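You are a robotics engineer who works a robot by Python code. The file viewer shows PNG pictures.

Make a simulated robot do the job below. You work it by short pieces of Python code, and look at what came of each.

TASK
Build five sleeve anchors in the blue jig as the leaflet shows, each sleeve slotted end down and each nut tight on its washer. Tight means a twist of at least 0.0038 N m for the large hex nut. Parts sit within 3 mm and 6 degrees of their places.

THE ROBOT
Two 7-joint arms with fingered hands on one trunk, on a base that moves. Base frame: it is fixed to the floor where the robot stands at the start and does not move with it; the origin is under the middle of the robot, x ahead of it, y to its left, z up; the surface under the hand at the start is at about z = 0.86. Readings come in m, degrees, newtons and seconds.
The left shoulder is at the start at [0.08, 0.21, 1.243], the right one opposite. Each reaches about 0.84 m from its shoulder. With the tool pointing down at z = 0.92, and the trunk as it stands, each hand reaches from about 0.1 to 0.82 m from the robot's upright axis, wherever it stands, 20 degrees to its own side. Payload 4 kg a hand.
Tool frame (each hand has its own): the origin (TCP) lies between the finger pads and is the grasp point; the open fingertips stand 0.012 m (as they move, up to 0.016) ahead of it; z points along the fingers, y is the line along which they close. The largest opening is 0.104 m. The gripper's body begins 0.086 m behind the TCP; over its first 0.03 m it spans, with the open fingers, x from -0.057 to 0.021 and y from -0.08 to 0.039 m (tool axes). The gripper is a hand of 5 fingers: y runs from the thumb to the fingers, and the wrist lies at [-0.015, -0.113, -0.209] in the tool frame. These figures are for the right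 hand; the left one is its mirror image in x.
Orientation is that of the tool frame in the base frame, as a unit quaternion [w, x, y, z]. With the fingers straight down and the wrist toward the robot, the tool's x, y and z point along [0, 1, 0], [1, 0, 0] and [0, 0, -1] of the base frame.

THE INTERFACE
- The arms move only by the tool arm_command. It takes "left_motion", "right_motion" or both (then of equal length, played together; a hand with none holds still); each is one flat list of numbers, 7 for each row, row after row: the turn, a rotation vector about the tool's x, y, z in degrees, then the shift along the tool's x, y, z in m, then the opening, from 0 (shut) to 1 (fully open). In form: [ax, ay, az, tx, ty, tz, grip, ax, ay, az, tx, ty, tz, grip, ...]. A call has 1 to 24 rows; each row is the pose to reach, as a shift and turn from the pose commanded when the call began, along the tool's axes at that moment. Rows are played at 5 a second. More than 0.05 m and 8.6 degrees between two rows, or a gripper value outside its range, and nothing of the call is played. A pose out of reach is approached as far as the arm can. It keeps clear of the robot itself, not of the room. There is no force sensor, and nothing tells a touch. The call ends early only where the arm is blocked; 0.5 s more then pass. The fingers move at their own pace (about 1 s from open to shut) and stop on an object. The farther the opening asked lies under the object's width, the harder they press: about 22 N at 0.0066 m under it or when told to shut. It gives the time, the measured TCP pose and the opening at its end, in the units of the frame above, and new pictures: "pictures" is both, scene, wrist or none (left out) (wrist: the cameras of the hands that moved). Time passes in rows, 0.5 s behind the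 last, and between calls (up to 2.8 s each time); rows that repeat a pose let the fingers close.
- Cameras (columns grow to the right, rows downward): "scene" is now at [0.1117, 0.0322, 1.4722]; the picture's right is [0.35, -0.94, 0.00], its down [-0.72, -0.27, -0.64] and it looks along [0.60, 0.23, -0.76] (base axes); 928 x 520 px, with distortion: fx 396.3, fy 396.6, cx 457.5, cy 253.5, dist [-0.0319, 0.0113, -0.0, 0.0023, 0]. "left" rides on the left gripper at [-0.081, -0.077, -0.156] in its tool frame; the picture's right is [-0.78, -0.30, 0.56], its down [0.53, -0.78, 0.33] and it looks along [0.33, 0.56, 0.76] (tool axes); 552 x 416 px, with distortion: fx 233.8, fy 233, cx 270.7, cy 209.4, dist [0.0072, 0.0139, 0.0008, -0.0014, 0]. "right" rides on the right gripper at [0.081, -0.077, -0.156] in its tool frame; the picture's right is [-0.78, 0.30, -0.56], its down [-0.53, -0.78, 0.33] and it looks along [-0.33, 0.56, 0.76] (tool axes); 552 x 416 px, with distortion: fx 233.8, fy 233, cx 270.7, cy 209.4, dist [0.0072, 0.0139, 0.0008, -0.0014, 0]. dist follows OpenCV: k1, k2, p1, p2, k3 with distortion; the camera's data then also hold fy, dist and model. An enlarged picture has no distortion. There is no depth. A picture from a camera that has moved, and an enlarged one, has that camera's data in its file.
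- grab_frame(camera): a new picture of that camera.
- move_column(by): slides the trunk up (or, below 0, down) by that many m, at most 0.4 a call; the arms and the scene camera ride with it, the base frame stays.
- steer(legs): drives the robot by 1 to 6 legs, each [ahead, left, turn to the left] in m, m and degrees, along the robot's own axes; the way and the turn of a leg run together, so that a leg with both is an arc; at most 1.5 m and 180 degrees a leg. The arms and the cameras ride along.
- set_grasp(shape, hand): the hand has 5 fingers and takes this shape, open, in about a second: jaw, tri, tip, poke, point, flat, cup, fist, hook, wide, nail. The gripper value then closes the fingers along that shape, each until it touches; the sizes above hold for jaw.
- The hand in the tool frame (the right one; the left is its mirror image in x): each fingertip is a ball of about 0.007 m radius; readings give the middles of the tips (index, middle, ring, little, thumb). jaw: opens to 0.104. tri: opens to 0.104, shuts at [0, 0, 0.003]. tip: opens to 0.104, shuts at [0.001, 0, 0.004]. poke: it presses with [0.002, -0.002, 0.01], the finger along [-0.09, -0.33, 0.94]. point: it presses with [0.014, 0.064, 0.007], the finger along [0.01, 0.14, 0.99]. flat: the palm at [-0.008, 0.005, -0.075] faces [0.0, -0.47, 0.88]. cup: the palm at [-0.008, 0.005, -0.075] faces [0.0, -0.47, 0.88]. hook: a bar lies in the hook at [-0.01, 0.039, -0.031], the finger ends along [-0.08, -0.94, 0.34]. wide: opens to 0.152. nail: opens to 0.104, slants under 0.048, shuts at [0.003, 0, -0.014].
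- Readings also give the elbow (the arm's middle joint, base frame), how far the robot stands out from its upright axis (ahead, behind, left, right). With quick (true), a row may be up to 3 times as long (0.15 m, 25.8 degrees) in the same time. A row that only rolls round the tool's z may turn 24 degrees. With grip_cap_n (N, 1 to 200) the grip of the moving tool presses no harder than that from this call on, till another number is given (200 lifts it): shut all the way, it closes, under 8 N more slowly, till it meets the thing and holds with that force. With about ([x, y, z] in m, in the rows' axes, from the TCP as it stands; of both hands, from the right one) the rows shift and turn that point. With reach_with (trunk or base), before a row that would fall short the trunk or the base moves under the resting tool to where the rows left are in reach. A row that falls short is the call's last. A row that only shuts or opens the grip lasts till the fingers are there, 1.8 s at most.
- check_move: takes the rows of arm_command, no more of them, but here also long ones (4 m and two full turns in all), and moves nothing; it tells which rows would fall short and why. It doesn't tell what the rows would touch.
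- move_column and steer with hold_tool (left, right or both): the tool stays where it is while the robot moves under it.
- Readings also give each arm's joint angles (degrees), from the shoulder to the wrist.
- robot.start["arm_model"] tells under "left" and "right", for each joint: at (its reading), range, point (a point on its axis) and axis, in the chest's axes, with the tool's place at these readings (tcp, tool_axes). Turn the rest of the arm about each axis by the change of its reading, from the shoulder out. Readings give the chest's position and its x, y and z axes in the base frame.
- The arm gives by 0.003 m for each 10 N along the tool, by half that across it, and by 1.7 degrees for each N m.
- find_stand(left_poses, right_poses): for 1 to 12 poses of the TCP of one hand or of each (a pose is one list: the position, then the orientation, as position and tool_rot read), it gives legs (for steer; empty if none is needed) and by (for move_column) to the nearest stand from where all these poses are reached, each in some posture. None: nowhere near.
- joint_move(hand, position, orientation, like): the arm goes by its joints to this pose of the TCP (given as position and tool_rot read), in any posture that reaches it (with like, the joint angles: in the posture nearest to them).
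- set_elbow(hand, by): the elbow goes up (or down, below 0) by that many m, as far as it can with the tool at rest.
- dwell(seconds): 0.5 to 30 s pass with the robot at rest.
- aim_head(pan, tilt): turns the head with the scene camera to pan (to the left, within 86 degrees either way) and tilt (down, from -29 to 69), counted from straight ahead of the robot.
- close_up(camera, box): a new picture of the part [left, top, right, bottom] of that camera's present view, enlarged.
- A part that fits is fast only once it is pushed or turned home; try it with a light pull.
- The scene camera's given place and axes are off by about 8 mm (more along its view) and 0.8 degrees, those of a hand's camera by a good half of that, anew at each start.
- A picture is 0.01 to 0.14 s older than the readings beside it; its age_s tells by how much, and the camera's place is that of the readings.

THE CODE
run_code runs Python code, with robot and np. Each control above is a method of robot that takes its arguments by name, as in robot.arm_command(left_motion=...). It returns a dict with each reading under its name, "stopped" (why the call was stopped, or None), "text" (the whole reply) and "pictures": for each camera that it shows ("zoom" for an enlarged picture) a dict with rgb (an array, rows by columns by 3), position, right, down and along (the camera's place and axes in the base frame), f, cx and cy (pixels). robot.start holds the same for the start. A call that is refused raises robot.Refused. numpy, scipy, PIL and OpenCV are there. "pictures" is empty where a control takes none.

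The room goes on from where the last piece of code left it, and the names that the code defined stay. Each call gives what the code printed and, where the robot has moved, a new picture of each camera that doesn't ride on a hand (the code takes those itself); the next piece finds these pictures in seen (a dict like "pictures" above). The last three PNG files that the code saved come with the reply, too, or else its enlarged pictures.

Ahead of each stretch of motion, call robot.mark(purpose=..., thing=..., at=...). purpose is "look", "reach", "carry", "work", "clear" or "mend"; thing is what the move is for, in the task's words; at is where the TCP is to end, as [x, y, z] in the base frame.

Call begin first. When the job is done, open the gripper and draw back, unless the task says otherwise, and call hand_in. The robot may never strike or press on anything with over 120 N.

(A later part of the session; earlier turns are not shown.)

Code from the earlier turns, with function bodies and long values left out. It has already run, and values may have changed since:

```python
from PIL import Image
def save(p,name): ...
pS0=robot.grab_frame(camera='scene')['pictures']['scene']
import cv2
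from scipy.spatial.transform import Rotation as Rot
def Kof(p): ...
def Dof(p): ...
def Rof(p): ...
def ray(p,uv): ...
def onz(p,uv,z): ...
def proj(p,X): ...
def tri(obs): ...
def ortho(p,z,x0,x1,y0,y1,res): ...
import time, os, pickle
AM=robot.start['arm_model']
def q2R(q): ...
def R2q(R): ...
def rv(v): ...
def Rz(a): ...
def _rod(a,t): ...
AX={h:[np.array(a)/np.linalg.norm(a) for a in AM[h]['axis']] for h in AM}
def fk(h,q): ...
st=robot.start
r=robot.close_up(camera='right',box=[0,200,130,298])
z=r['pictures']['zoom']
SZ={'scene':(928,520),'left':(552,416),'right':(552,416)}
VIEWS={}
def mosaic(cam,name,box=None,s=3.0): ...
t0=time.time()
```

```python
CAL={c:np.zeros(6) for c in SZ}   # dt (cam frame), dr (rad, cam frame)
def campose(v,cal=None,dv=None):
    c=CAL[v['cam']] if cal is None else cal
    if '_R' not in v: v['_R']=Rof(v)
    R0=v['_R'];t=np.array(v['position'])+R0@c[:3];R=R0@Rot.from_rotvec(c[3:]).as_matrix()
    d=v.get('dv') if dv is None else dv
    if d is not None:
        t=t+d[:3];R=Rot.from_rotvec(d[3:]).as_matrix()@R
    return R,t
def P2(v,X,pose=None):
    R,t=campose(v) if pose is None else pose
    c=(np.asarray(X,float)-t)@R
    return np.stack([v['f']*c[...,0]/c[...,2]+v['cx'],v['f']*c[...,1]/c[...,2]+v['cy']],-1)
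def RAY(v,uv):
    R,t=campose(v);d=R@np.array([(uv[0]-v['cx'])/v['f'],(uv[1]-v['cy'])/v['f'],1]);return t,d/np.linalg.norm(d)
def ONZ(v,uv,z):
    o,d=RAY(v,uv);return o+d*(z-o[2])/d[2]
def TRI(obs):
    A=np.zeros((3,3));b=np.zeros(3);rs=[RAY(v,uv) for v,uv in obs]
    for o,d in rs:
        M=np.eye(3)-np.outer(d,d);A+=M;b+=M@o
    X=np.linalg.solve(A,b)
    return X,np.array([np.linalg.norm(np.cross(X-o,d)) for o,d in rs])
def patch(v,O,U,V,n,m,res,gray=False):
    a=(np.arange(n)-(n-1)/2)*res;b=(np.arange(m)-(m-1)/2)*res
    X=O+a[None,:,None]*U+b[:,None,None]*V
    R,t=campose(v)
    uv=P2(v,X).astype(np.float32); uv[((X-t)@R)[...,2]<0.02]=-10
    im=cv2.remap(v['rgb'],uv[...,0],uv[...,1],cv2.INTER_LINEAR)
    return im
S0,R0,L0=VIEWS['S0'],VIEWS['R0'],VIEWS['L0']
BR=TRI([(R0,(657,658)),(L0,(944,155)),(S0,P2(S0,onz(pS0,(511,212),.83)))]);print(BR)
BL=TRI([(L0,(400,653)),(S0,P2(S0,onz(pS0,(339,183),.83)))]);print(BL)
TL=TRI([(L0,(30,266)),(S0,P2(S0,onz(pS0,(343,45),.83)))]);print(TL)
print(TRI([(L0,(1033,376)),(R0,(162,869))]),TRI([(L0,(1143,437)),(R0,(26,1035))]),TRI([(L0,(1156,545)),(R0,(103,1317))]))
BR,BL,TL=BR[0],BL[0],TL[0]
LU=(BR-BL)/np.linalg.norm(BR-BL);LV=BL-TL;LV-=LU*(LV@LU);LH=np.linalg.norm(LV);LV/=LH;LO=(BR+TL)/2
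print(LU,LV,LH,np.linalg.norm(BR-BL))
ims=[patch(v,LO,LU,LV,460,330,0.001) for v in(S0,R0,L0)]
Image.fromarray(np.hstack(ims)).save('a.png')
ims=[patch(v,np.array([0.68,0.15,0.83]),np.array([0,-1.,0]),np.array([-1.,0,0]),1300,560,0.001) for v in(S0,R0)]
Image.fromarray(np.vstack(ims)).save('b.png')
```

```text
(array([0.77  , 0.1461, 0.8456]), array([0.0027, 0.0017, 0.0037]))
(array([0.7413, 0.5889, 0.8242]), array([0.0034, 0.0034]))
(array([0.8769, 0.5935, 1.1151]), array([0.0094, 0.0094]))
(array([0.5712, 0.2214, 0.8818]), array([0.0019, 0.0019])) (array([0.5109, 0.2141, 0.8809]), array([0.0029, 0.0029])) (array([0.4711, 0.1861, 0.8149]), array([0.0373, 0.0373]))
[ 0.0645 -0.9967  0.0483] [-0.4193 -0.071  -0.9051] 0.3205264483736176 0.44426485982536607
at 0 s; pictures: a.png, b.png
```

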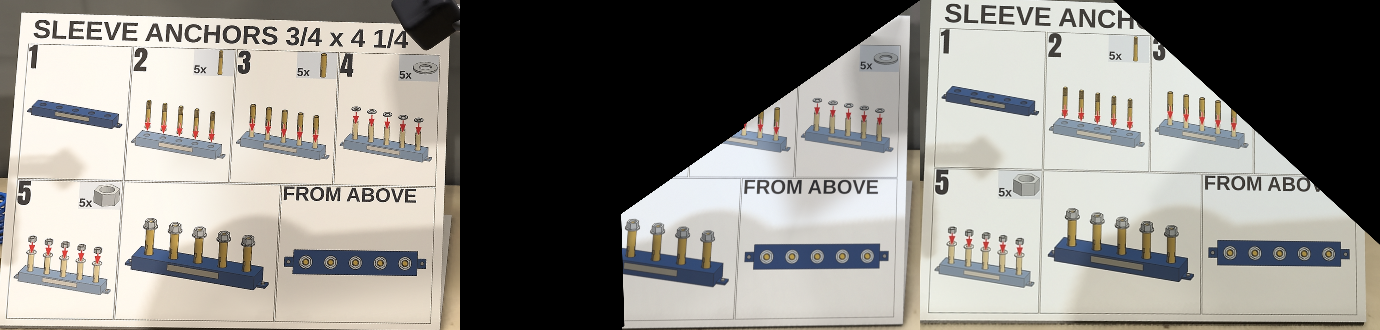

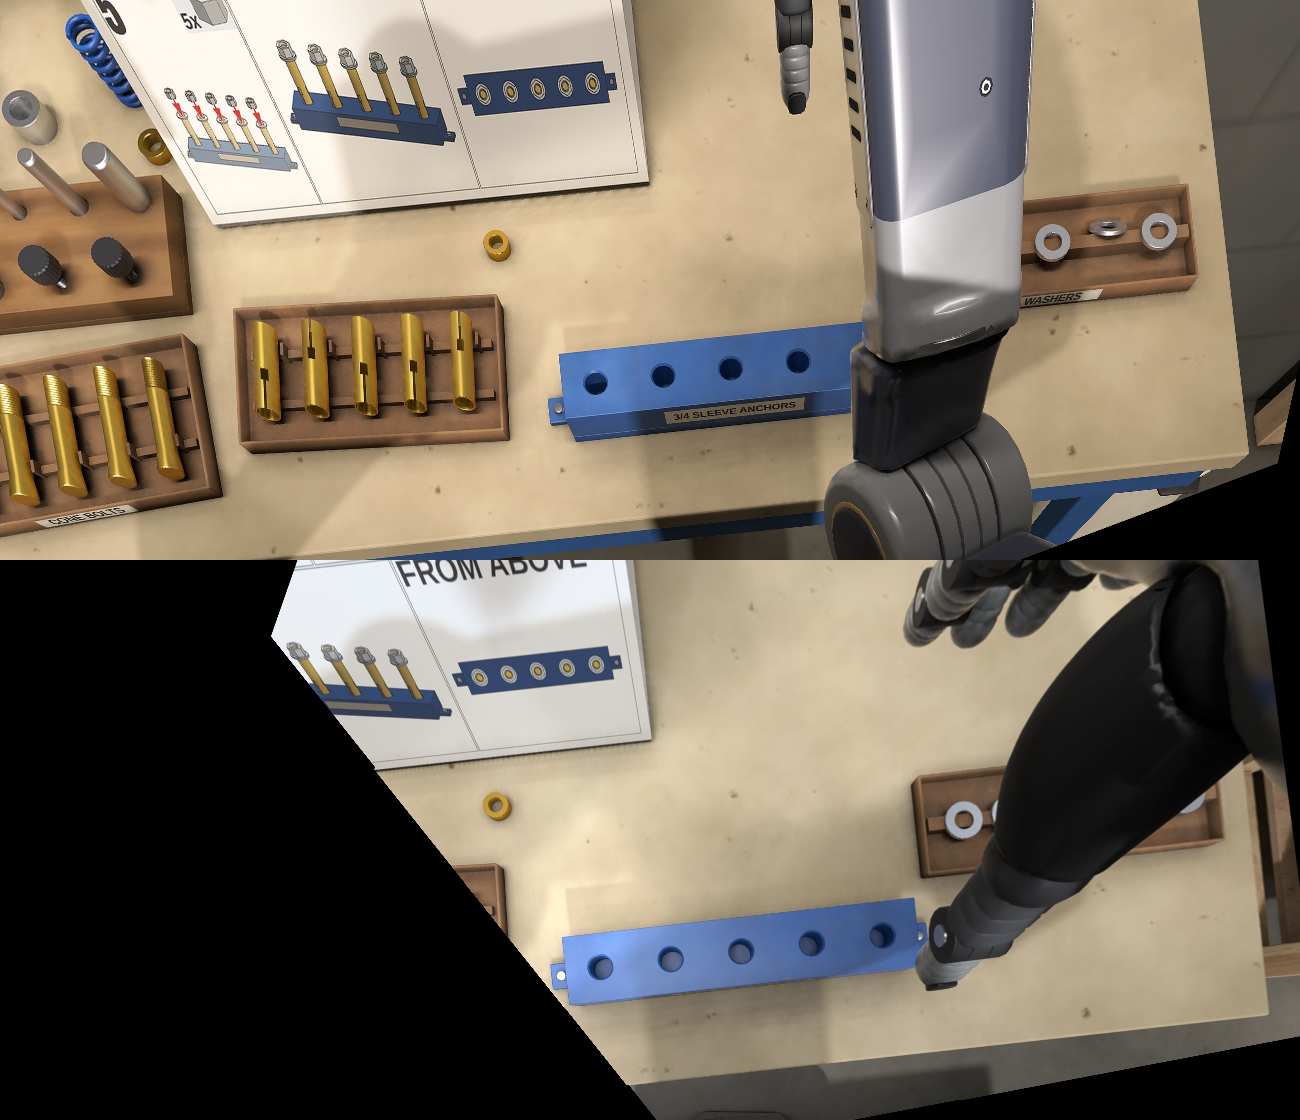

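```python
import scipy.sparse as sp, scipy.sparse.linalg as spl
from scipy.ndimage import gaussian_filter,map_coordinates
def hp(im,s1=0.8,s2=7):
    g=np.log(im.astype(np.float32).mean(2)+8);return (gaussian_filter(g,s1)-gaussian_filter(g,s2)).astype(np.float32)
LM={};OBS={}   # OBS[(view,lm)]=(uv,sigma in m)
ZT=0.835
EX,EY,EZ=np.eye(3)
def addlms(vn,O,U,V,w,h,kind,n,mask=None,res=0.0005,md=0.025,q=0.02):
    v=VIEWS[vn];N,M=int(w/res),int(h/res);im=patch(v,O,U,V,N,M,res);g=hp(im,1.2 if kind=='leaf' else 2.5,10)
    mk=(cv2.erode((im.sum(2)>0).astype(np.uint8),np.ones((50,50)))>0)
    if mask is not None: mk&=mask(im)
    pts=cv2.goodFeaturesToTrack(g,n,q,md/res,mask=mk.astype(np.uint8),blockSize=13).reshape(-1,2)
    out=[]
    for a,b in pts:
        X=O+(a-(N-1)/2)*res*U+(b-(M-1)/2)*res*V
        if any(np.linalg.norm(l['X']-X)<md*0.8 for l in LM.values()): continue
        k=f'{kind}{len(LM)}';LM[k]=dict(X=X,kind=kind,ref=vn,uv=P2(v,X));OBS[(vn,k)]=(P2(v,X),0.0002);out.append(k)
    return out
def lmplane(l): return (LU,LV) if l['kind']=='leaf' else l.get('UV',(-EY,-EX))
def matchlms(vn,search=0.012,thr=0.72,verbose=True):
    v=VIEWS[vn];n=0;res=0.0004;H,W=v['rgb'].shape[:2];Rv,tv=campose(v)
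    for k,l in LM.items():
        if 'ref' not in l or l['ref']==vn: continue
        OBS.pop((vn,k),None)
        U,V=lmplane(l);N=np.cross(U,V);ref=VIEWS[l['ref']];o,d=RAY(ref,l['uv']);X=o+d*((l['X']-o)@N)/(d@N)
        if ((X-tv)@Rv)[2]<0.08: continue
        uv=P2(v,X)
        if not(10<uv[0]<W-10 and 10<uv[1]<H-10): continue
        cs=abs((X-tv)@N)/np.linalg.norm(X-tv)
        if cs<0.3: continue
        hs=32 if l['kind']=='leaf' else 24;s=int(search/res);pad=14;s1=1.2 if l['kind']=='leaf' else 2.0
        a=hp(patch(ref,X,U,V,2*(hs+pad)+1,2*(hs+pad)+1,res),s1,9)[pad:-pad,pad:-pad]
        b=hp(patch(v,X,U,V,2*(hs+s+pad)+1,2*(hs+s+pad)+1,res),s1,9)[pad:-pad,pad:-pad]
        c=cv2.matchTemplate(b,a,cv2.TM_CCOEFF_NORMED);j,i=np.unravel_index(c.argmax(),c.shape)
        if c.max()<thr or min(i,j)==0 or max(i,j)==2*s: continue
        di=(c[j,i-1]-c[j,i+1])/(2*(c[j,i-1]-2*c[j,i]+c[j,i+1]));dj=(c[j-1,i]-c[j+1,i])/(2*(c[j-1,i]-2*c[j,i]+c[j+1,i]))
        OBS[(vn,k)]=(P2(v,X+(i+di-s)*res*U+(j+dj-s)*res*V),0.0002 if l['kind']=='leaf' else 0.0003);n+=1
    if verbose: print(vn,'matched',n)
def skew(c): return np.array([[0,-c[2],c[1]],[c[2],0,-c[0]],[-c[1],c[0],0]])
PRI={'scene':(0.006,0.009),'left':(0.003,0.005),'right':(0.003,0.005)}
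PL={'table':0.835,'hole':0.875}
def BA(it=6,verbose=True,vs=(0.0004,0.0012)):
    cnt={}
    for (vn,k) in OBS: cnt[k]=cnt.get(k,0)+1
    lms=[k for k in LM if cnt.get(k,0)>=2];vns=sorted({vn for (vn,k) in OBS if k in lms})
    ix={};n=0
    for c in CAL: ix['c',c]=n;n+=6
    for vn in vns: ix['v',vn]=n;n+=6;VIEWS[vn].setdefault('dv',np.zeros(6))
    for k in lms: ix['l',k]=n;n+=3
    for k in PL: ix['p',k]=n;n+=1
    for _ in range(it):
        Hs=np.zeros((n,n));g=np.zeros(n);errs={}
        def add(idx,J,r):
            Hs[np.ix_(idx,idx)]+=J.T@J;g[idx]+=J.T@r
        poses={vn:campose(VIEWS[vn]) for vn in vns}
        for (vn,k),(uv,sg) in OBS.items():
            if ('l',k) not in ix: continue
            v=VIEWS[vn];R,t=poses[vn];X=LM[k]['X'];c=R.T@(X-t);dist=np.linalg.norm(c)
            r=c[:2]/c[2]-(uv-[v['cx'],v['cy']])/v['f'];Jc=np.array([[1,0,-c[0]/c[2]],[0,1,-c[1]/c[2]]])/c[2]
            w=c[2]/sg;e=np.linalg.norm(r)*w;errs.setdefault(vn,[]).append(e*sg*1000);w/=np.sqrt(1+(e/2.5)**2) if _>0 else 1
            J=Jc@np.hstack([-R.T@v['_R'],skew(c),-R.T,R.T@skew(X-t),R.T])
            a,b,d=ix['c',v['cam']],ix['v',vn],ix['l',k]
            add(np.r_[a:a+6,b:b+6,d:d+3],J*w,r*w)
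        for c in CAL:
            w=1/np.repeat(PRI[c],3);a=ix['c',c];add(np.r_[a:a+6],np.diag(w),w*CAL[c])
        for vn in vns:
            w=1/np.repeat(VIEWS[vn].get('vs',vs),3);a=ix['v',vn];add(np.r_[a:a+6],np.diag(w),w*VIEWS[vn]['dv'])
        for k in lms:
            d=ix['l',k];add(np.r_[d:d+3],np.eye(3)*5,np.zeros(3))
            kd=LM[k]['kind']
            if kd in PL:
                e=(LM[k]['X'][2]-PL[kd])/0.0002;w=1/0.0002/np.sqrt(1+(e/5)**2)
                add(np.r_[d+2,ix['p',kd]],np.array([[w,-w]]),np.array([w*(LM[k]['X'][2]-PL[kd])]))
        for k in PL: Hs[ix['p',k],ix['p',k]]+=1
        dx=-np.linalg.solve(Hs,g)
        for c in CAL: CAL[c]=CAL[c]+dx[ix['c',c]:ix['c',c]+6]
        for vn in vns: VIEWS[vn]['dv']=VIEWS[vn]['dv']+dx[ix['v',vn]:ix['v',vn]+6]
        for k in lms: LM[k]['X']=LM[k]['X']+dx[ix['l',k]:ix['l',k]+3]
        for k in PL: PL[k]+=dx[ix['p',k]]
    for k,l in LM.items():
        if k not in lms and 'ref' in l:
            U,V=lmplane(l);N=np.cross(U,V);o,d=RAY(VIEWS[l['ref']],l['uv'])
            O=np.array([0,0,PL[l['kind']]]) if l['kind'] in PL else (LO if l['kind']=='leaf' else l['X'])
            l['X']=o+d*((O-o)@N)/(d@N)
    if verbose:
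        sd=np.sqrt(np.diag(np.linalg.inv(Hs)))
        for c in CAL: a=ix['c',c];print(c,(CAL[c][:3]*1000).round(1),np.degrees(CAL[c][3:]).round(2),'sd',(sd[a:a+3]*1000).round(1),np.degrees(sd[a+3:a+6]).round(2))
        print({k:(round(PL[k],4),round(sd[ix['p',k]],4)) for k in PL})
        for vn in (vns if verbose is True else verbose):
            if vn in errs: print(vn,len(errs[vn]),'med mm',np.median(errs[vn]).round(2),'dv',(VIEWS[vn]['dv'][:3]*1000).round(2),np.degrees(VIEWS[vn]['dv'][3:]).round(3))
def refit_leaf():
    global LO,LU,LV
    cnt={}
    for (vn,k) in OBS: cnt[k]=cnt.get(k,0)+1
    P=np.array([l['X'] for k,l in LM.items() if l['kind']=='leaf' and cnt.get(k,0)>=2]);m=np.ones(len(P),bool)
    for _ in range(4):
        c=P[m].mean(0);N=np.linalg.svd(P[m]-c)[2][2];e=abs((P-c)@N);m=e<max(0.001,2.5*np.median(e))
    LO=LO-N*((LO-c)@N);U=np.cross(N,EZ);U/=np.linalg.norm(U);LU=U*np.sign(U@LU);V=np.cross(N,LU);LV=V*np.sign(V@LV)
def tablemask(im):
    f=gaussian_filter(im.astype(np.float32),(4,4,0));r,g,b=f[...,0],f[...,1],f[...,2]
    m=(r>90)&(g/(r+1)>0.80)&(g/(r+1)<0.96)&(b/(r+1)>0.52)&(b/(r+1)<0.82)
    return cv2.erode(m.astype(np.uint8),np.ones((50,50)))>0
addlms('S0',LO,LU,LV,0.40,0.28,'leaf',60,md=0.03)
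addlms('S0',np.array([0.68,0.2,0.835]),-EY,-EX,1.3,0.56,'table',60,mask=tablemask,q=0.01)
for vn in('R0','L0'): matchlms(vn,search=0.02,thr=0.78)
BA(verbose=False);refit_leaf()
for vn in('R0','L0'): matchlms(vn,search=0.004)
BA();refit_leaf();print(LU,LV)
```

```text
R0 matched 34
L0 matched 54
R0 matched 34
L0 matched 54
scene [ 3.9  3.1 -7.7] [ 0.57 -0.39 -0.63] sd [2.5 2.4 3.4] [0.1  0.14 0.15]
left [-0.5 -2.   8.9] [0.28 0.36 0.07] sd [2.3 2.6 2.1] [0.13 0.11 0.15]
right [ 1.8  2.8 -6.4] [ 0.16 -0.65 -0.17] sd [2.4 2.1 2.3] [0.14 0.11 0.15]
{'table': (np.float64(0.8568), np.float64(0.0046)), 'hole': (np.float64(0.875), np.float64(1.0))}
L0 54 med mm 0.04 dv [ 0.12  0.04 -0.1 ] [-0.019 -0.    -0.019]
R0 34 med mm 0.04 dv [-0.09 -0.01  0.09] [0.026 0.016 0.025]
S0 67 med mm 0.03 dv [-0.02 -0.03  0.02] [ 0.002 -0.01   0.013]
[ 0.1136 -0.9935  0.    ] [-0.4982 -0.057  -0.8652]
at 0 s; pictures: none, as the robot has not moved
```

```python
def sample(v,uv):
    im=v['rgb'];u=np.ascontiguousarray(uv[...,0],dtype=np.float32);w=np.ascontiguousarray(uv[...,1],dtype=np.float32)
    return cv2.remap(im,u,w,cv2.INTER_LINEAR).astype(np.float32)
def fitcircle(v,X,r,win=0.002,U=EX,V=EY,fixr=False,n=90,sign=0,it=3,arc=None):
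    X=np.array(X,float);th=np.linspace(0,2*np.pi,n,endpoint=False) if arc is None else np.radians(np.linspace(*arc,n))
    D=np.cos(th)[:,None]*U+np.sin(th)[:,None]*V
    for k in range(it):
        rs=np.arange(-win,win+1e-9,0.00005);im=sample(v,P2(v,X+D[:,None]*(r+rs)[None,:,None]))
        im=gaussian_filter(np.sqrt(im+4),(0.6,2.5,0));gr=np.gradient(im,axis=1)
        G=np.linalg.norm(gr,axis=2) if sign==0 else sign*gr.sum(2)
        j=G.argmax(1);st=G.max(1);e=rs[j];A=np.c_[np.cos(th),np.sin(th)] if fixr else np.c_[np.cos(th),np.sin(th),np.ones(n)]
        w=np.sqrt(np.clip(st/np.median(st),0,1.5));w0=w.copy()
        for _ in range(12):
            s=np.linalg.lstsq(A*w[:,None],e*w,rcond=None)[0];rr=e-A@s;w=w0/(1+(rr/max(0.00012,1.5*np.median(abs(rr))))**2)
        X=X+s[0]*U+s[1]*V
        if not fixr: r+=s[2]
        win=max(0.0006,win*0.55)
    return X,r,np.median(abs(rr))
def crop(v,X,size=0.05,out=600,curves=(),pts=()):
    """enlarged cut-out round X with overlays"""
    R,t=campose(v);c=P2(v,X);hw=v['f']*size/2/((X-t)@R)[2];k=out/2/hw
    M=np.array([[k,0,out/2-k*c[0]],[0,k,out/2-k*c[1]]]);im=cv2.warpAffine(v['rgb'],M,(out,out),flags=cv2.INTER_CUBIC)
    cols=[(255,0,0),(0,255,0),(0,255,255),(255,0,255),(255,255,255)]
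    for i,C in enumerate(curves):
        for p in P2(v,C)*k+M[:,2]:
            if abs(p).max()<1e4: cv2.circle(im,(int(round(p[0]*16)),int(round(p[1]*16))),12,cols[i%5],-1,cv2.LINE_AA,4)
    for p in pts:
        p=P2(v,p)*k+M[:,2];cv2.drawMarker(im,(int(round(p[0])),int(round(p[1]))),(255,0,0),cv2.MARKER_CROSS,12,1)
    return im
def circ(X,r,U=EX,V=EY,n=36):
    th=np.linspace(0,2*np.pi,n,endpoint=False);return np.asarray(X)+r*(np.cos(th)[:,None]*U+np.sin(th)[:,None]*V)
def show(ims,name='a.png'):
    if isinstance(ims[0],list): im=np.vstack([np.hstack(r) for r in ims])
    else: im=np.hstack(ims)
    Image.fromarray(im).save(name)
c1=TRI([(L0,(1033,376)),(R0,(162,869))]);c2=TRI([(L0,(1143,437)),(R0,(26,1035))]);print(c1,c2)
zj=(c1[0][2]+c2[0][2])/2
HO=[]
for uv in [(208,984),(409,1050),(583,1107),(736,1157),(870,1200)]:
    X,r,e=fitcircle(R0,ONZ(R0,uv,zj),0.012,win=0.0015);HO.append(X);print(X,r,e)
show([[crop(v,HO[i],0.045,300,[circ(HO[i],0.012)]) for i in range(4)] for v in (R0,S0,L0)])
```

```text
(array([0.5635, 0.2249, 0.8915]), array([0., 0.])) (array([0.5045, 0.2178, 0.8909]), array([0., 0.]))
[0.5378 0.1909 0.8912] 0.011547120226893783 2.397810714939669e-06
[0.5452 0.1289 0.8912] 0.011497014504232975 4.333536415166474e-06
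[0.5525 0.0669 0.8912] 0.011491208349731141 8.396980564491677e-06
[0.5599 0.0049 0.8912] 0.011519927765496782 4.371279699359856e-05
[ 0.5673 -0.0571  0.8912] 0.011517339444913042 4.025606339558717e-05
at 0 s; pictures: a.png
```

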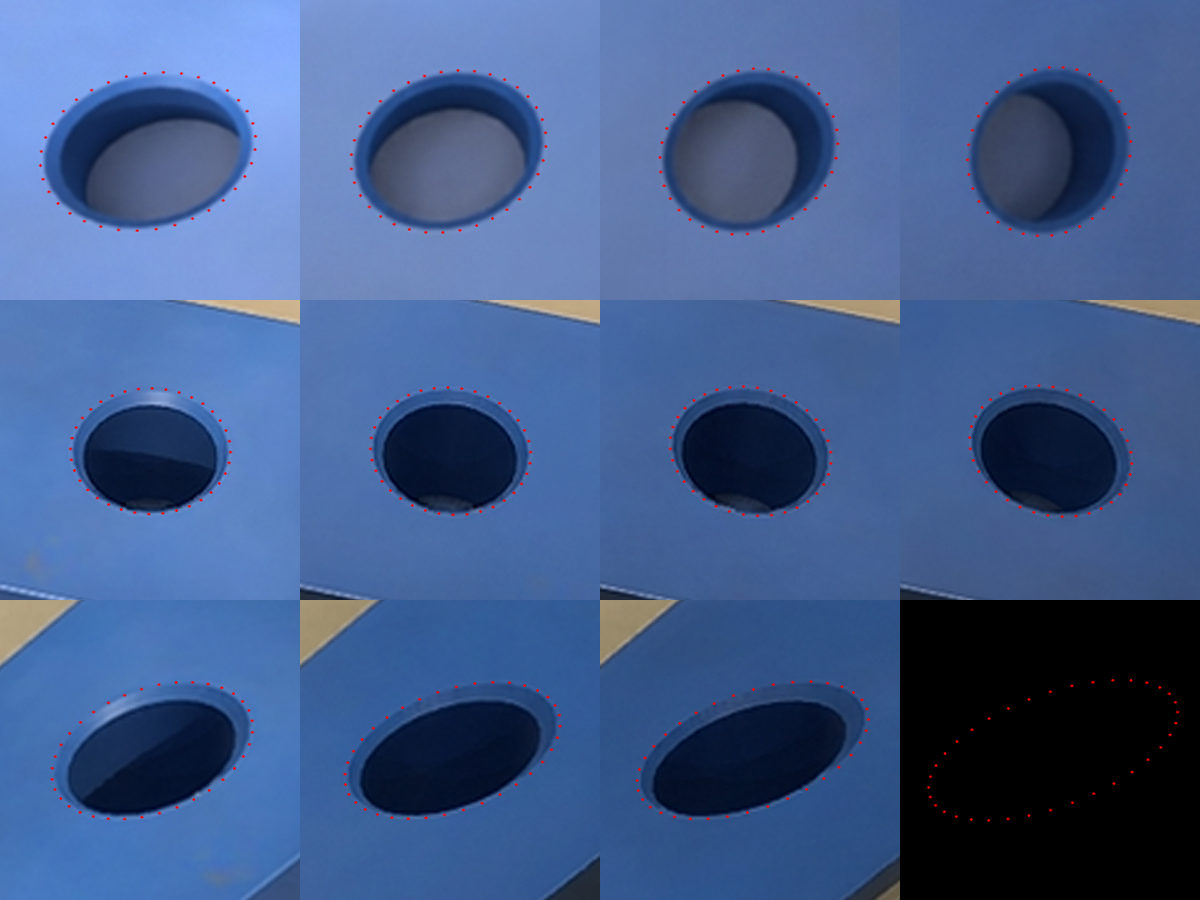

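```python
for i,X in enumerate(HO): LM[f'hole{i}']=dict(X=X.copy(),kind='hole')
PL['hole']=zj;RH=0.0115
def matchholes(vn,ids=range(5),win=0.0008):
    v=VIEWS[vn];H,W=v['rgb'].shape[:2]
    for i in ids:
        X=LM[f'hole{i}']['X'];uv=P2(v,circ(X,RH))
        if uv.min()<5 or uv[:,0].max()>W-5 or uv[:,1].max()>H-5: continue
        Y,r,e=fitcircle(v,X,RH,win=win,sign=1);print(vn,i,((Y-X)*1000).round(2),round(r*1000,2),round(e*1000,3))
        if abs(r-RH)<0.0004 and e<0.00015: OBS[(vn,f'hole{i}')]=(P2(v,Y),0.00015)
def zs(uv,f,cx,cy,v=None):
    v=v or S0;return ((uv[0]-cx)/f*v['f']+v['cx'],(uv[1]-cy)/f*v['f']+v['cy'])
zb=lambda uv:zs(uv,2288,1814.6,435.6)
for a,b in [((668,397),(477,978)),((545,378),(415,1032)),((424,360),(355,1087)),((805,194),(396,850)),((692,178),(344,902)),((578,162),(291,951))]:
    print(TRI([(S0,zb(a)),(L0,b)]))
def unit(v): v=np.asarray(v,float);return v/np.linalg.norm(v)
def sideview(v,A,d,s0,s1,hw=0.016,res=0.00015):
    """picture of the plane through the axis that faces the camera"""
    R,t=campose(v);M=A+d*(s0+s1)/2;n=unit(np.cross(d,M-t))
    return patch(v,M,d,n,int((s1-s0)/res),int(2*hw/res),res)
A=TRI([(S0,zb((545,378))),(L0,(415,1032))])[0];B=TRI([(S0,zb((692,178))),(L0,(344,902))])[0];d=unit(B-A)
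def grid(im,res,s0,step=0.01):
    im=im.copy()
    for s in np.arange(np.ceil(s0/step)*step,s0+im.shape[1]*res,step):
        x=int(round((s-s0)/res));cv2.line(im,(x,0),(x,10),(255,255,255),1);cv2.putText(im,str(int(round(s*1000))),(x+2,22),0,0.4,(255,255,255),1)
    return im
ims=[grid(sideview(v,A,d,-0.015,0.125),0.00015,-0.015) for v in(S0,L0)]
z=robot.close_up(camera='scene',box=[285,198,440,285])['pictures']['zoom'];zz=lambda uv:zs(uv,z['f'],z['cx'],z['cy'])
for a,b in [((667,372),(891,574)),((540,340),(806,637)),((415,308),(727,697)),((294,277),(650,753)),((175,248),(579,804)),((759,204),(795,483)),((638,176),(721,544)),((520,148),(650,601))]:
    print(TRI([(S0,zz(a)),(L0,b)]))
A=TRI([(S0,zz((667,372))),(L0,(891,574))])[0];B=TRI([(S0,zz((759,204))),(L0,(795,483))])[0];d=unit(B-A)
ims+=[grid(sideview(v,A,d,-0.015,0.125),0.00015,-0.015) for v in(S0,L0)]
Image.fromarray(np.vstack(ims)).save('a.png')
```

```text
(array([0.4609, 0.5958, 0.8726]), array([0.0007, 0.0007]))
(array([0.452 , 0.6415, 0.8735]), array([0.0009, 0.0009]))
(array([0.4439, 0.69  , 0.8712]), array([0.0004, 0.0004]))
(array([0.5639, 0.6169, 0.8718]), array([0.0003, 0.0003]))
(array([0.5544, 0.6624, 0.872 ]), array([0.0009, 0.0009]))
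(array([0.5458, 0.7092, 0.8723]), array([0.0006, 0.0006]))
(array([0.5278, 0.3182, 0.8754]), array([0.0001, 0.0001]))
(array([0.5249, 0.3645, 0.8752]), array([0.0001, 0.0001]))
(array([0.521 , 0.4106, 0.876 ]), array([0.0002, 0.0002]))
(array([0.519 , 0.4575, 0.875 ]), array([0.0001, 0.0001]))
(array([0.5153, 0.5027, 0.8764]), array([0.0005, 0.0005]))
(array([0.6085, 0.3229, 0.8762]), array([0.0002, 0.0002]))
(array([0.6051, 0.3693, 0.8758]), array([0.0001, 0.0001]))
(array([0.6024, 0.4158, 0.8754]), array([0.0002, 0.0002]))
at 0 s; pictures: a.png
```

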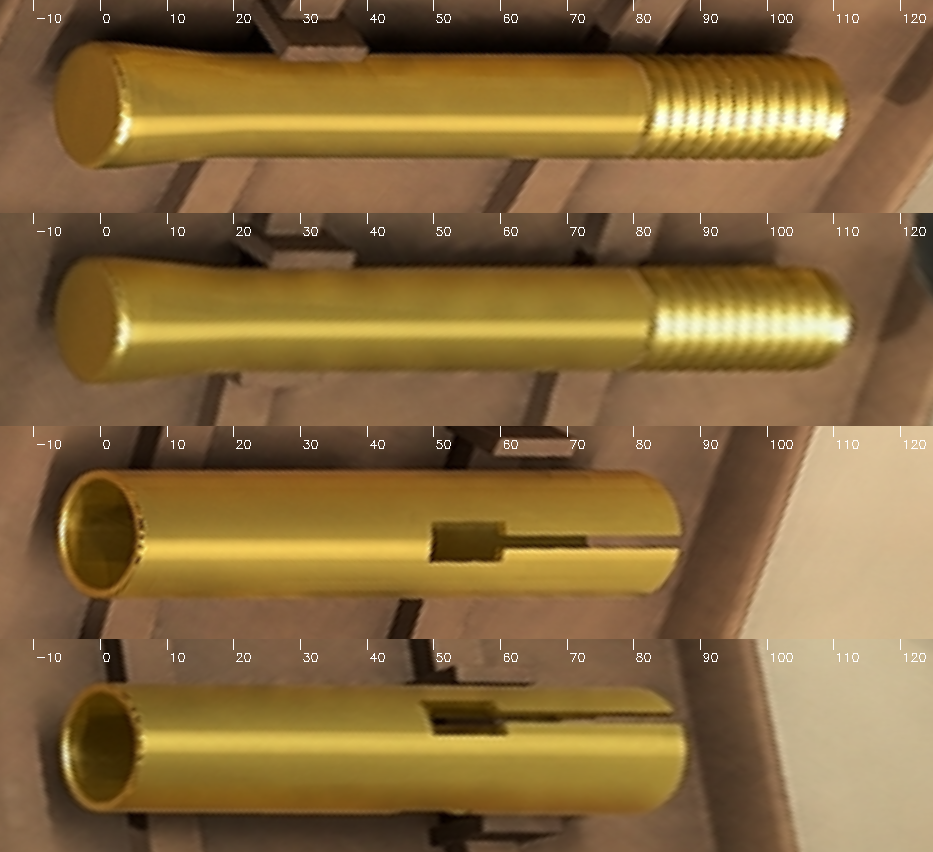

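```python
for vn in('R0','S0','L0'): matchholes(vn)
BA()
LIM={h:np.array(AM[h]['range']) for h in AM}
def ik(h,p,R,q0,it=60,w=0.15):
    q=np.array(q0,float);lo,hi=LIM[h].T;mid=(lo+hi)/2;half=(hi-lo)/2
    for k in range(it):
        pp,RR,pts,axs=fk(h,q)
        e=np.r_[p-pp,0.25*Rot.from_matrix(R@RR.T).as_rotvec()]
        J=np.vstack([np.cross(axs,pp-pts).T,0.25*axs.T])
        Jp=J.T@np.linalg.inv(J@J.T+1e-4*np.eye(6));u=(q-mid)/half
        dq=np.degrees(Jp@e)
        if k<it-6: dq+=(np.eye(7)-Jp@J)@(-w*100*u**5)
        m=abs(dq).max()
        if m>20: dq*=20/m
        q=np.clip(q+dq,lo,hi)
    return q,np.linalg.norm(e),np.minimum(q-lo,hi-q).min()
def tochest(p,R,b):  # b=(x,y,yaw,chest z)
    C=Rz(b[2]);return C.T@(np.array(p)-[b[0],b[1],b[3]]),C.T@R
def Rdown(yaw): return Rz(yaw)@np.array([[0,1,0],[1,0,0],[0,0,-1.]]).T   # yaw = heading of tool y
def Rflat(h,yaw,pitch=0):
    z=np.array([1.,0,0]);x=np.array([0,0,-1. if h=='left' else 1.]);return Rz(yaw)@rv([0,pitch,0])@np.array([x,np.cross(z,x),z]).T
P=dict(b5=([0.535,0.611,0.875],Rdown(101.5)),b1=([0.50,0.80,0.875],Rdown(101.5)),
       s1=([0.56,0.506,0.878],Rdown(93)),s5=([0.56,0.32,0.878],Rdown(-87)),s2=([0.55,0.46,0.878],Rdown(-87)))
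for ps in(-10,-25,-40):
    P[f'h5_{ps}']=([0.567,-0.057,0.95],Rflat('left',ps));P[f'h1_{ps}']=([0.538,0.191,0.95],Rflat('left',ps))
qL=np.array(st['left_joint angles'])
seeds=[qL,[0,40,0,80,0,0,0],[-40,0,90,90,0,-60,0],[0,40,40,80,90,60,0]]
def best(h,p,R,b):
    pc,Rc=tochest(p,R,b);res=[ik(h,pc,Rc,s,it=40) for s in seeds]
    ok=[r for r in res if r[1]<0.001]
    return max(ok,key=lambda r:r[2]) if ok else min(res,key=lambda r:r[1])
for b in[(0.0,0.12,0,1.243),(0.03,0.15,0,1.3),(0.0,0.15,-20,1.25)]:
    print(b)
    for k,(p,R) in P.items():
        q,e,m=best('left',p,R,b);print('  ',k,q.round(0),round(e,3),round(m),'elbow',fk('left',q)[2][3].round(2))
```

```text
R0 0 [0. 0. 0.] 11.55 0.001
R0 1 [ 0. -0.  0.] 11.5 0.004
R0 2 [ 0. -0.  0.] 11.5 0.004
R0 3 [ 0. -0.  0.] 11.53 0.009
R0 4 [ 0.   -0.01  0.  ] 11.53 0.044
S0 0 [-0.1  -0.04  0.  ] 11.58 0.055
S0 1 [-0.08 -0.04  0.  ] 11.56 0.052
S0 2 [-0.04 -0.01  0.  ] 11.56 0.043
S0 3 [-0.04 -0.04  0.  ] 11.53 0.081
S0 4 [-0.21  0.09  0.  ] 10.78 0.243
L0 0 [ 0.01 -0.35  0.  ] 11.33 0.19
L0 1 [ 0.24 -0.17  0.  ] 11.55 0.052
L0 2 [ 0.21 -0.17  0.  ] 11.58 0.057
scene [ 3.9  2.7 -7.7] [ 0.54 -0.39 -0.62] sd [2.5 2.4 3.4] [0.1  0.14 0.15]
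left [-0.3 -1.9  9. ] [0.3  0.36 0.07] sd [2.3 2.6 2.1] [0.13 0.11 0.15]
right [ 1.8  2.8 -6.5] [ 0.15 -0.66 -0.19] sd [2.4 2.1 2.3] [0.13 0.11 0.15]
{'table': (np.float64(0.857), np.float64(0.0046)), 'hole': (np.float64(0.8914), np.float64(0.0043))}
L0 56 med mm 0.04 dv [ 0.12  0.04 -0.11] [-0.019 -0.001 -0.02 ]
R0 38 med mm 0.03 dv [-0.09 -0.01  0.09] [0.026 0.017 0.026]
S0 71 med mm 0.03 dv [-0.02 -0.03  0.02] [ 0.002 -0.01   0.013]
(0.0, 0.12, 0, 1.243)
   b5 [  -5.   58.   65.   53.   96.   71. -113.] 0.0 44 elbow [ 0.33  0.17 -0.16]
   b1 [ 30.  69.  63.  21. -91. -60.  64.] 0.0 19 elbow [ 0.33  0.33 -0.12]
   s1 [ -21.   57.   66.   59.   96.   74. -113.] 0.0 41 elbow [ 0.3   0.1  -0.17]
   s5 [  38.   77. -102.   50.  -53.   66.   92.] 0.0 45 elbow [ 0.3   0.4  -0.06]
   s2 [ 44.  76. -98.  33. -54.  81.  75.] 0.0 31 elbow [ 0.27  0.43 -0.07]
   h5_-10 [-60.  61.  13.   2.  75.  88.  33.] 0.154 0 elbow [ 0.2  -0.01 -0.16]
   h1_-10 [-52.   7.  12.  78.  87.  68.   6.] 0.0 47 elbow [ 0.09  0.19 -0.3 ]
   h5_-25 [-76.  49.  67.  33.  26.  58.  27.] 0.0 31 elbow [ 0.11 -0.01 -0.2 ]
   h1_-25 [-47.  -2.  13.  86.  85.  47.   8.] 0.0 60 elbow [ 0.05  0.23 -0.3 ]
   h5_-40 [-56.  28.   7.  51.  78.  49.  14.] 0.0 49 elbow [ 0.15  0.1  -0.27]
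   h1_-40 [-47.  -8.  22.  91.  77.  23.  17.] 0.0 56 elbow [ 0.03  0.25 -0.29]
(0.03, 0.15, 0, 1.3)
   b5 [ -12.   49.   67.   58.  101.   69. -110.] 0.0 46 elbow [ 0.29  0.14 -0.2 ]
   b1 [ 22.  60.  70.  35. -90. -53.  61.] 0.0 33 elbow [ 0.32  0.29 -0.15]
   s1 [-28.  49.  70.  62. -80. -71.  72.] 0.0 44 elbow [ 0.26  0.09 -0.2 ]
   s5 [  38.   71. -107.   55.  -55.   57.   93.] 0.0 40 elbow [ 0.29  0.4  -0.09]
   s2 [  48.   69. -101.   43.  -57.   72.   77.] 0.0 41 elbow [ 0.25  0.43 -0.1 ]
   h5_-10 [-61.  72.  10.   2.  80.  95.  56.] 0.287 0 elbow [ 0.21 -0.04 -0.11]
   h1_-10 [-55.   8.   6.  65.  85.  77.  17.] 0.0 38 elbow [ 0.09  0.19 -0.3 ]
   h5_-25 [-62.  56.   5.   2.  75.  79.  41.] 0.068 0 elbow [ 0.19 -0.   -0.19]
   h1_-25 [-49.  -2.   5.  75.  79.  57.  20.] 0.0 58 elbow [ 0.06  0.23 -0.3 ]
   h5_-40 [-77.  40.  59.  32.  24.  49.  39.] 0.0 30 elbow [ 0.1   0.03 -0.24]
   h1_-40 [-49.  -8.  15.  80.  66.  35.  32.] 0.0 58 elbow [ 0.03  0.25 -0.29]
(0.0, 0.15, -20, 1.25)
   b5 [  9.  51.  69.  70. -77. -70.  55.] 0.0 45 elbow [ 0.31  0.22 -0.19]
   b1 [ 44.  62.  67.  43. -81. -56.  47.] 0.0 41 elbow [ 0.28  0.38 -0.15]
   s1 [-10.  50.  73.  77. -78. -72.  57.] 0.0 43 elbow [ 0.3   0.15 -0.2 ]
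   s5 [  70.   80. -112.   70.  -51.   56.   95.] 0.0 35 elbow [ 0.16  0.49 -0.04]
   s2 [  79.   77. -106.   55.  -53.   74.   78.] 0.0 28 elbow [ 0.11  0.5  -0.06]
   h5_-10 [-58.  56.  88.  19.  11.  83.  31.] 0.0 17 elbow [ 0.19 -0.01 -0.17]
   h1_-10 [-44.  -3.  12.  86.  89.  78.   7.] 0.0 37 elbow [ 0.05  0.23 -0.3 ]
   h5_-25 [-55.  31.  21.  47.  75.  72.  14.] 0.0 43 elbow [ 0.15  0.09 -0.27]
   h1_-25 [-38. -14.  12.  94.  87.  59.  11.] 0.0 52 elbow [ 0.    0.26 -0.29]
   h5_-40 [-51.  20.  17.  62.  78.  54.  11.] 0.0 56 elbow [ 0.13  0.14 -0.29]
   h1_-40 [-36. -21.  19.  98.  80.  36.  21.] 0.0 45 elbow [-0.03  0.28 -0.27]
at 0 s; pictures: none, as the robot has not moved
```

```python
def wrist(h,p,R): return np.array(p)+R@np.array([0.015 if h=='left' else -0.015,-0.1134,-0.2092])
SH={'left':np.array([0.0774,0.2077,0]),'right':np.array([0.0774,-0.2123,0])}
for j4 in(2,15,25,35,45,60): print(j4,np.linalg.norm(fk('left',[0,0,0,j4,0,0,0])[2][5]-SH['left']).round(3),end='; ')
print()
T=[('left',[0.50,0.80,0.875],Rdown(101.5)),('left',[0.567,-0.057,0.94],Rflat('left',-10)),('right',[0.69,-0.345,0.87],Rdown(6))]
res=[]
for bx in(0,0.03,0.06,0.09):
  for by in np.arange(0,0.25,0.02):
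    for yaw in range(-30,11,5):
      for cz in(1.15,1.2,1.243):
        b=(bx,by,yaw,cz);ds=[]
        for h,p,R in T:
            w=tochest(wrist(h,p,R),R,b)[0];ds.append(np.linalg.norm(w-SH[h]))
        w=tochest(wrist(*T[1]),R,b)[0]
        res.append((max(ds),b,np.round(ds,3),w.round(2)))
for cz in(1.15,1.2,1.243):
  for bx in(0.03,0.06,0.09):
    print(min([r for r in res if r[1][3]==cz and r[1][0]==bx],key=lambda r:r[0]))
f=robot.find_stand(left_poses=[list(p)+R2q(R) for h,p,R in T[:2]],right_poses=[list(T[2][1])+R2q(T[2][2])]);print(f['text'])
print(ONZ(R0,(200,1517),0.3),ONZ(R0,(420,1575),0.3),ONZ(R0,(0,1347),0.857),ONZ(R0,(1363,1594),0.857),ONZ(L0,(457,1194),0.857),ONZ(L0,(873,1150),0.0))
```

```text
2 0.599; 15 0.589; 25 0.576; 35 0.56; 45 0.538; 60 0.499; 
(np.float64(0.5547631273141402), (0.03, np.float64(0.1), 0, 1.15), array([0.555, 0.547, 0.543]), array([ 0.31, -0.23, -0.22]))
(np.float64(0.5301544442052594), (0.06, np.float64(0.1), -5, 1.15), array([0.527, 0.522, 0.53 ]), array([ 0.3 , -0.21, -0.23]))
(np.float64(0.5119118722530308), (0.09, np.float64(0.1), -5, 1.15), array([0.507, 0.512, 0.504]), array([ 0.27, -0.21, -0.23]))
(np.float64(0.5649380010449149), (0.03, np.float64(0.1), -5, 1.2), array([0.556, 0.556, 0.565]), array([ 0.33, -0.2 , -0.28]))
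(np.float64(0.5452691929615032), (0.06, np.float64(0.1), -5, 1.2), array([0.535, 0.545, 0.539]), array([ 0.3 , -0.21, -0.28]))
(np.float64(0.5279291115774706), (0.09, np.float64(0.1), -10, 1.2), array([0.513, 0.524, 0.528]), array([ 0.29, -0.19, -0.28]))
(np.float64(0.5786900903179306), (0.03, np.float64(0.1), -5, 1.243), array([0.566, 0.579, 0.576]), array([ 0.33, -0.2 , -0.32]))
(np.float64(0.556687745288013), (0.06, np.float64(0.08), -10, 1.243), array([0.557, 0.541, 0.556]), array([ 0.31, -0.16, -0.32]))
(np.float64(0.5391327567096158), (0.09, np.float64(0.08), -10, 1.243), array([0.539, 0.532, 0.53 ]), array([ 0.28, -0.17, -0.32]))
legs: [[0.3, 0.0, 0.0]]
by: -0.1
[0.2964 0.0962 0.3   ] [ 0.2982 -0.0585  0.3   ] [0.4282 0.1723 0.857 ] [ 0.5016 -0.4314  0.857 ] [0.3705 0.656  0.857 ] [0.4256 0.5747 0.    ]
at 0 s; pictures: scene
```

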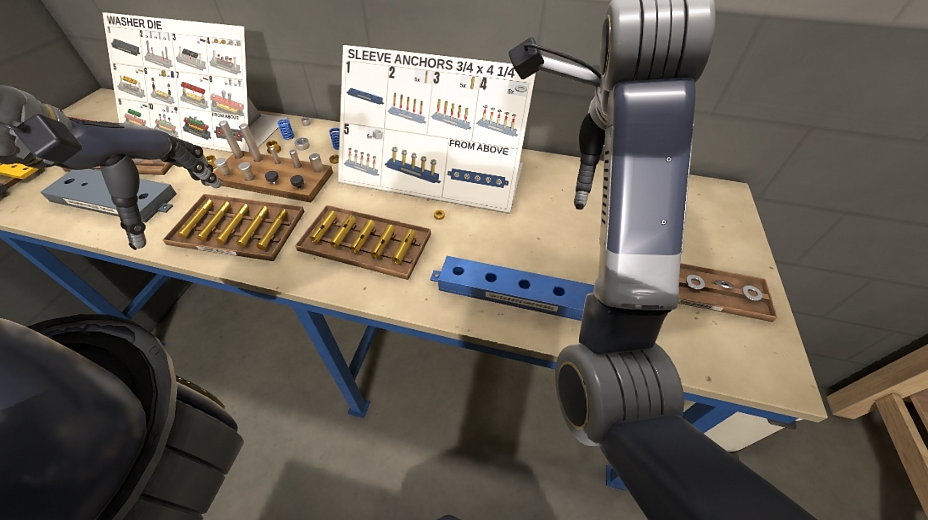

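```python
def emul(p,R,b):
    pc,Rc=tochest(p,R,b);return [float(x) for x in pc+[0,0,1.2418]]+R2q(Rc)
for b in[(0.06,0.10,0,1.18),(0.06,0.10,-8,1.18),(0.04,0.10,-5,1.18),(0.06,0.09,-10,1.22)]:
    out=[]
    for h,p,R in T+[('left',[0.567,-0.057,1.04],Rflat('left',-10)),('left',[0.567,-0.057,1.04],Rflat('left',0)),('left',[0.538,0.19,0.94],Rflat('left',-10))]:
        f=robot.find_stand(**{h+'_poses':[emul(p,R,b)]});out.append(f['text'].replace('\n',' '))
    print(b,out)
```

```text
(0.06, 0.1, 0, 1.18) ['legs: [[0.075, 0.075, 0.0]] by: 0.0', 'legs: [[0.075, -0.075, 0.0]] by: 0.0', 'legs: [[0.075, 0.0, 0.0]] by: 0.0', 'legs: [[0.075, 0.0, 0.0]] by: 0.0', 'legs: [[0.0, -0.15, 0.0]] by: 0.1', 'legs: [] by: 0.0']
(0.06, 0.1, -8, 1.18) ['legs: [[0.0, 0.075, 0.0]] by: 0.0', 'legs: [[0.0, -0.075, 0.0]] by: 0.0', 'legs: [[0.075, 0.0, 0.0]] by: 0.0', 'legs: [[0.0, -0.075, 0.0]] by: 0.1', 'legs: [[0.075, -0.075, 0.0]] by: 0.1', 'legs: [] by: 0.0']
(0.04, 0.1, -5, 1.18) ['legs: [[0.075, 0.075, 0.0]] by: 0.0', 'legs: [[0.075, -0.075, 0.0]] by: 0.0', 'legs: [[0.075, -0.075, 0.0]] by: 0.0', 'legs: [[0.075, 0.0, 0.0]] by: 0.0', 'legs: [[0.0, -0.15, 0.0]] by: 0.1', 'legs: [] by: 0.0']
(0.06, 0.09, -10, 1.22) ['legs: [[0.0, 0.075, 0.0]] by: 0.0', 'legs: [[0.075, -0.075, 0.0]] by: 0.0', 'legs: [[0.075, -0.075, 0.0]] by: 0.0', 'legs: [[0.075, -0.075, 0.0]] by: 0.1', 'legs: [[-0.075, -0.15, 0.0]] by: 0.0', 'legs: [] by: 0.0']
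at 0 s; pictures: scene
```

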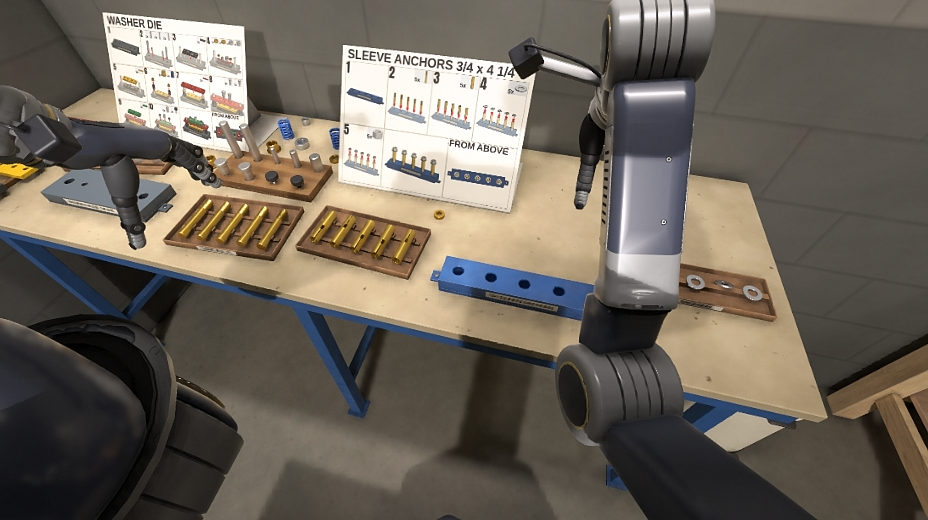

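```python
from scipy.spatial.transform import Slerp
ST=dict(robot.start);CMD={};GR={'left':1.0,'right':1.0}
def meas(h): return np.array(ST[h+'_position'],float),q2R(ST[h+'_tool_rot'])
def upd(r,sync=()):
    ST.update({k:v for k,v in r.items() if k!='pictures'})
    for h in sync: CMD[h]=meas(h)
    return r
upd(robot.start,('left','right'))
def slerp(Ra,Rb,t): return Ra@Rot.from_rotvec(Rot.from_matrix(Ra.T@Rb).as_rotvec()*t).as_matrix()
def ang(Ra,Rb): return np.degrees(Rot.from_matrix(Ra.T@Rb).magnitude())
def plan(h,wps,v=0.045,w=8.0,v0=0.018,v1=0.012,blend=0.04,start=None,acc=0.45):
    """wps: (p,R[,grip]); corners rounded; slow at both ends"""
    p0,R0_=CMD[h] if start is None else start[:2];K=[(np.array(p0),R0_,GR[h] if start is None or len(start)<3 else start[2])]
    for x in wps: K.append((np.array(x[0],float),K[-1][1] if x[1] is None else x[1],x[2] if len(x)>2 else K[-1][2]))
    mix=lambda a,b,t:(a[0]+(b[0]-a[0])*t,slerp(a[1],b[1],t),a[2]+(b[2]-a[2])*t)
    L=[max(np.linalg.norm(K[i+1][0]-K[i][0]),ang(K[i][1],K[i+1][1])*0.003,1e-6) for i in range(len(K)-1)]
    D=[K[0]];cur=K[0]
    for i in range(1,len(K)):
        if i<len(K)-1 and blend>0:
            a=mix(K[i-1],K[i],1-min(0.5,blend/L[i-1]));b=mix(K[i],K[i+1],min(0.5,blend/L[i]))
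            D+=[mix(cur,a,t) for t in np.linspace(0,1,31)[1:]]
            D+=[mix(mix(a,K[i],t),mix(K[i],b,t),t) for t in np.linspace(0,1,21)[1:]];cur=b
        else:
            D+=[mix(cur,K[i],t) for t in np.linspace(0,1,41)[1:]];cur=K[i]
    dp=np.array([np.linalg.norm(D[i+1][0]-D[i][0]) for i in range(len(D)-1)]);da=np.array([ang(D[i][1],D[i+1][1]) for i in range(len(D)-1)])
    ds=np.maximum(dp,da*v/w);s=np.cumsum(ds)-ds/2;tot=ds.sum()
    vv=np.minimum(v,np.minimum(v0+acc*s,v1+acc*(tot-s)));c=np.r_[0,np.cumsum(ds/vv)+1e-9*np.arange(1,len(ds)+1)]
    n=max(1,int(np.ceil(c[-1]-1e-3)));out=[]
    for t in np.linspace(0,c[-1],n+1)[1:]:
        i=min(np.searchsorted(c,t)-1,len(D)-2);out.append(mix(D[i],D[i+1],min(1,(t-c[i])/(c[i+1]-c[i]))))
    return out
def torows(h,poses):
    p0,R0_=CMD[h];rows=[]
    for p,R,g in poses: rows+=list(Rot.from_matrix(R0_.T@R).as_rotvec(degrees=True))+list(R0_.T@(p-p0))+[float(np.clip(g,0,1))]
    return [float(x) for x in rows]
def check(h,poses):
    if len(poses)>24: poses=[poses[int(round(i))] for i in np.linspace(0,len(poses)-1,24)]
    return robot.check_move(**{h+'_motion':torows(h,poses)})['text']
def rep(h):
    p,R=meas(h);print(h,'t',ST['time_s'],'p',p,'off mm',((p-CMD[h][0])*1000).round(1),'deg',Rot.from_matrix(R@CMD[h][1].T).as_rotvec(degrees=True).round(2),'grip',ST[h+'_grip_width'],'q',ST[h+'_joint angles'])
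def play(left=None,right=None,quiet=False,**kw):
    M={h:list(x) for h,x in(('left',left),('right',right)) if x is not None};n=max(len(x) for x in M.values())
    for h in M: M[h]+=[M[h][-1]]*(n-len(M[h]))
    nc=int(np.ceil(n/24));cut=np.linspace(0,n,nc+1).round().astype(int)
    for a,b in zip(cut[:-1],cut[1:]):
        r=upd(robot.arm_command(**{h+'_motion':torows(h,M[h][a:b]) for h in M},**kw))
        for h in M: CMD[h]=M[h][b-1][:2];GR[h]=M[h][b-1][2]
        bad=r['stopped'] or any(np.linalg.norm(meas(h)[0]-CMD[h][0])>0.012 for h in M)
        if bad:
            print('!!',r['text']);raise RuntimeError('stopped or short')
    if not quiet:
        for h in M: rep(h)
    return r
def camtool(h,Rt,pc): return np.array(pc)-Rt@np.array([0.081 if h=='right' else -0.081,-0.077,-0.156])
STAND=np.array([0.06,0.14,-0.06])
Rpark=Rdown(62)@rv([-15,0,0]);ppark=camtool('right',Rpark,[0.43,-0.31,1.17]);print(ppark,Rpark[:,2])
Rc=np.array([[-0.78,0.30,-0.56],[-0.53,-0.78,0.33],[-0.33,0.56,0.76]]).T
for X in (HO[0],HO[4],HO[0]+[0,0,.1],HO[4]+[0,0,.1],[0.69,-0.34,0.865],[0.67,-0.16,0.865]):
    c=(np.array(X)-[0.43,-0.31,1.17])@(Rpark@Rc);print((c[:2]/c[2]*233+[271,209]).round())
pp=plan('right',[(ppark-STAND,Rpark)]);print(len(pp),check('right',pp))
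print(ik('right',*tochest(ppark,Rpark,(0.06,0.14,0,1.182)),st['right_joint angles']))
```

```text
[ 0.5554 -0.2467  1.0392] [ 0.1215  0.2285 -0.9659]
[169.  84.]
[191. 181.]
[189.  38.]
[222. 137.]
[282. 367.]
[247. 249.]
12 every row is in reach
right fingertips at the last pose, as now bent (base frame): [[0.516, -0.334, 1.112], [0.532, -0.341, 1.111], [0.546, -0.35, 1.115], [0.556, -0.363, 1.133], [0.468, -0.437, 1.083]]
(array([ 69.3005,  74.0557, -55.811 ,  65.6766, 109.3884, -93.8997, -64.4725]), np.float64(2.409037383211874e-15), np.float64(21.100334087330822))
at 0 s; pictures: scene
```

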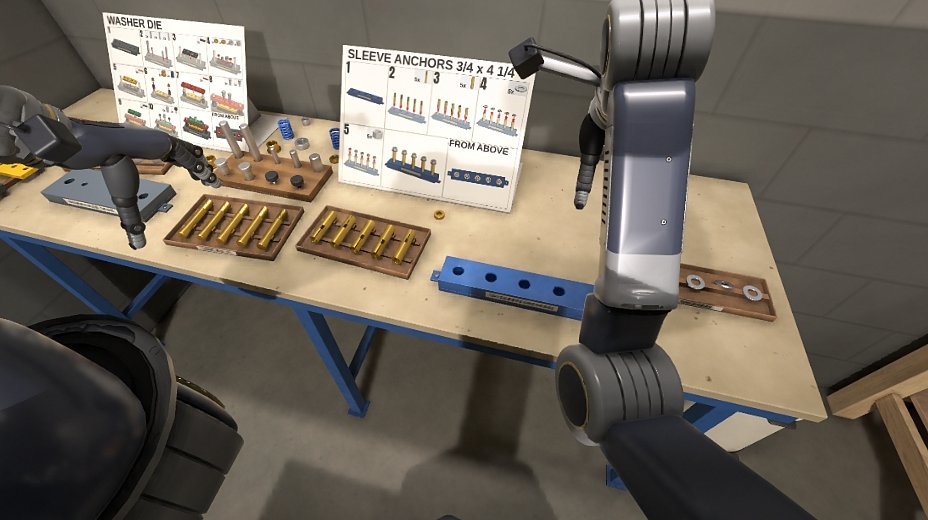

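```python
STAND=np.array([0.06,0.14,0.0])
robot.mark(purpose='clear',thing='blue jig',at=list(ppark-STAND))
play(right=plan('right',[(ppark-STAND,Rpark)]))
mosaic('right','R1',[60,0,330,400],4.0);mosaic('scene','S1',[430,170,830,420],5.0)
robot.mark(purpose='reach',thing='cone bolts',at=list(meas('left')[0]+STAND))
r=upd(robot.steer(legs=[[0.06,0.14,0]]),('left','right'));print(r['text'])
save(VIEWS['R1'],'a.png')
```

```text
right t 3.4 p [ 0.4941 -0.3859  1.0386] off mm [-1.3  0.8 -0.6] deg [-0.01 -0.25 -0.3 ] grip 0.1037 q [48.1, 53.0, -8.6, 66.8, 67.0, -115.2, -71.7]
time_s: 5.4
left_position: [0.3805, 0.6233, 1.1414]
left_tool_rot: [0.0, 0.707, 0.707, -0.002]
left_grip_width: 0.1037
left_shape: jaw
left_fingertips: [[-0.0057, 0.0582, 0.0027], [0.0116, 0.0588, 0.0044], [0.0287, 0.0601, 0.0004], [0.0437, 0.0572, -0.019], [-0.0002, -0.0589, 0.0013]]
left_joint angles: [-81.8, -66.3, 141.4, 105.4, 79.7, -106.5, -8.5]
left_elbow: [0.0874, 0.6137, 1.109]
right_position: [0.5555, -0.2457, 1.0404]
right_tool_rot: [0.034, 0.242, 0.961, 0.127]
right_grip_width: 0.1036
right_shape: jaw
right_fingertips: [[0.0059, 0.0573, 0.003], [-0.0107, 0.0591, 0.0037], [-0.028, 0.0594, -0.0004], [-0.0429, 0.0575, -0.0191], [-0.0009, -0.0587, 0.0012]]
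right_joint angles: [48.0, 53.1, -8.6, 66.8, 67.0, -115.3, -71.7]
right_elbow: [0.2894, -0.2427, 1.0465]
trunk travel left (down, up): [-0.619, 0.221]
robot x, y, heading: [0.0606, 0.1418, 0.3]
stands out: [0.566, 0.27, 0.546, 0.595]
chest position: [0.0641, 0.1407, 1.2453]
chest axes: [[1.0, 0.0, -0.0019], [0.0, 1.0, -0.0005], [0.0019, 0.0005, 1.0]]
head pan, tilt: [20.5, 49.7]
at 5 s; pictures: scene, a.png
```

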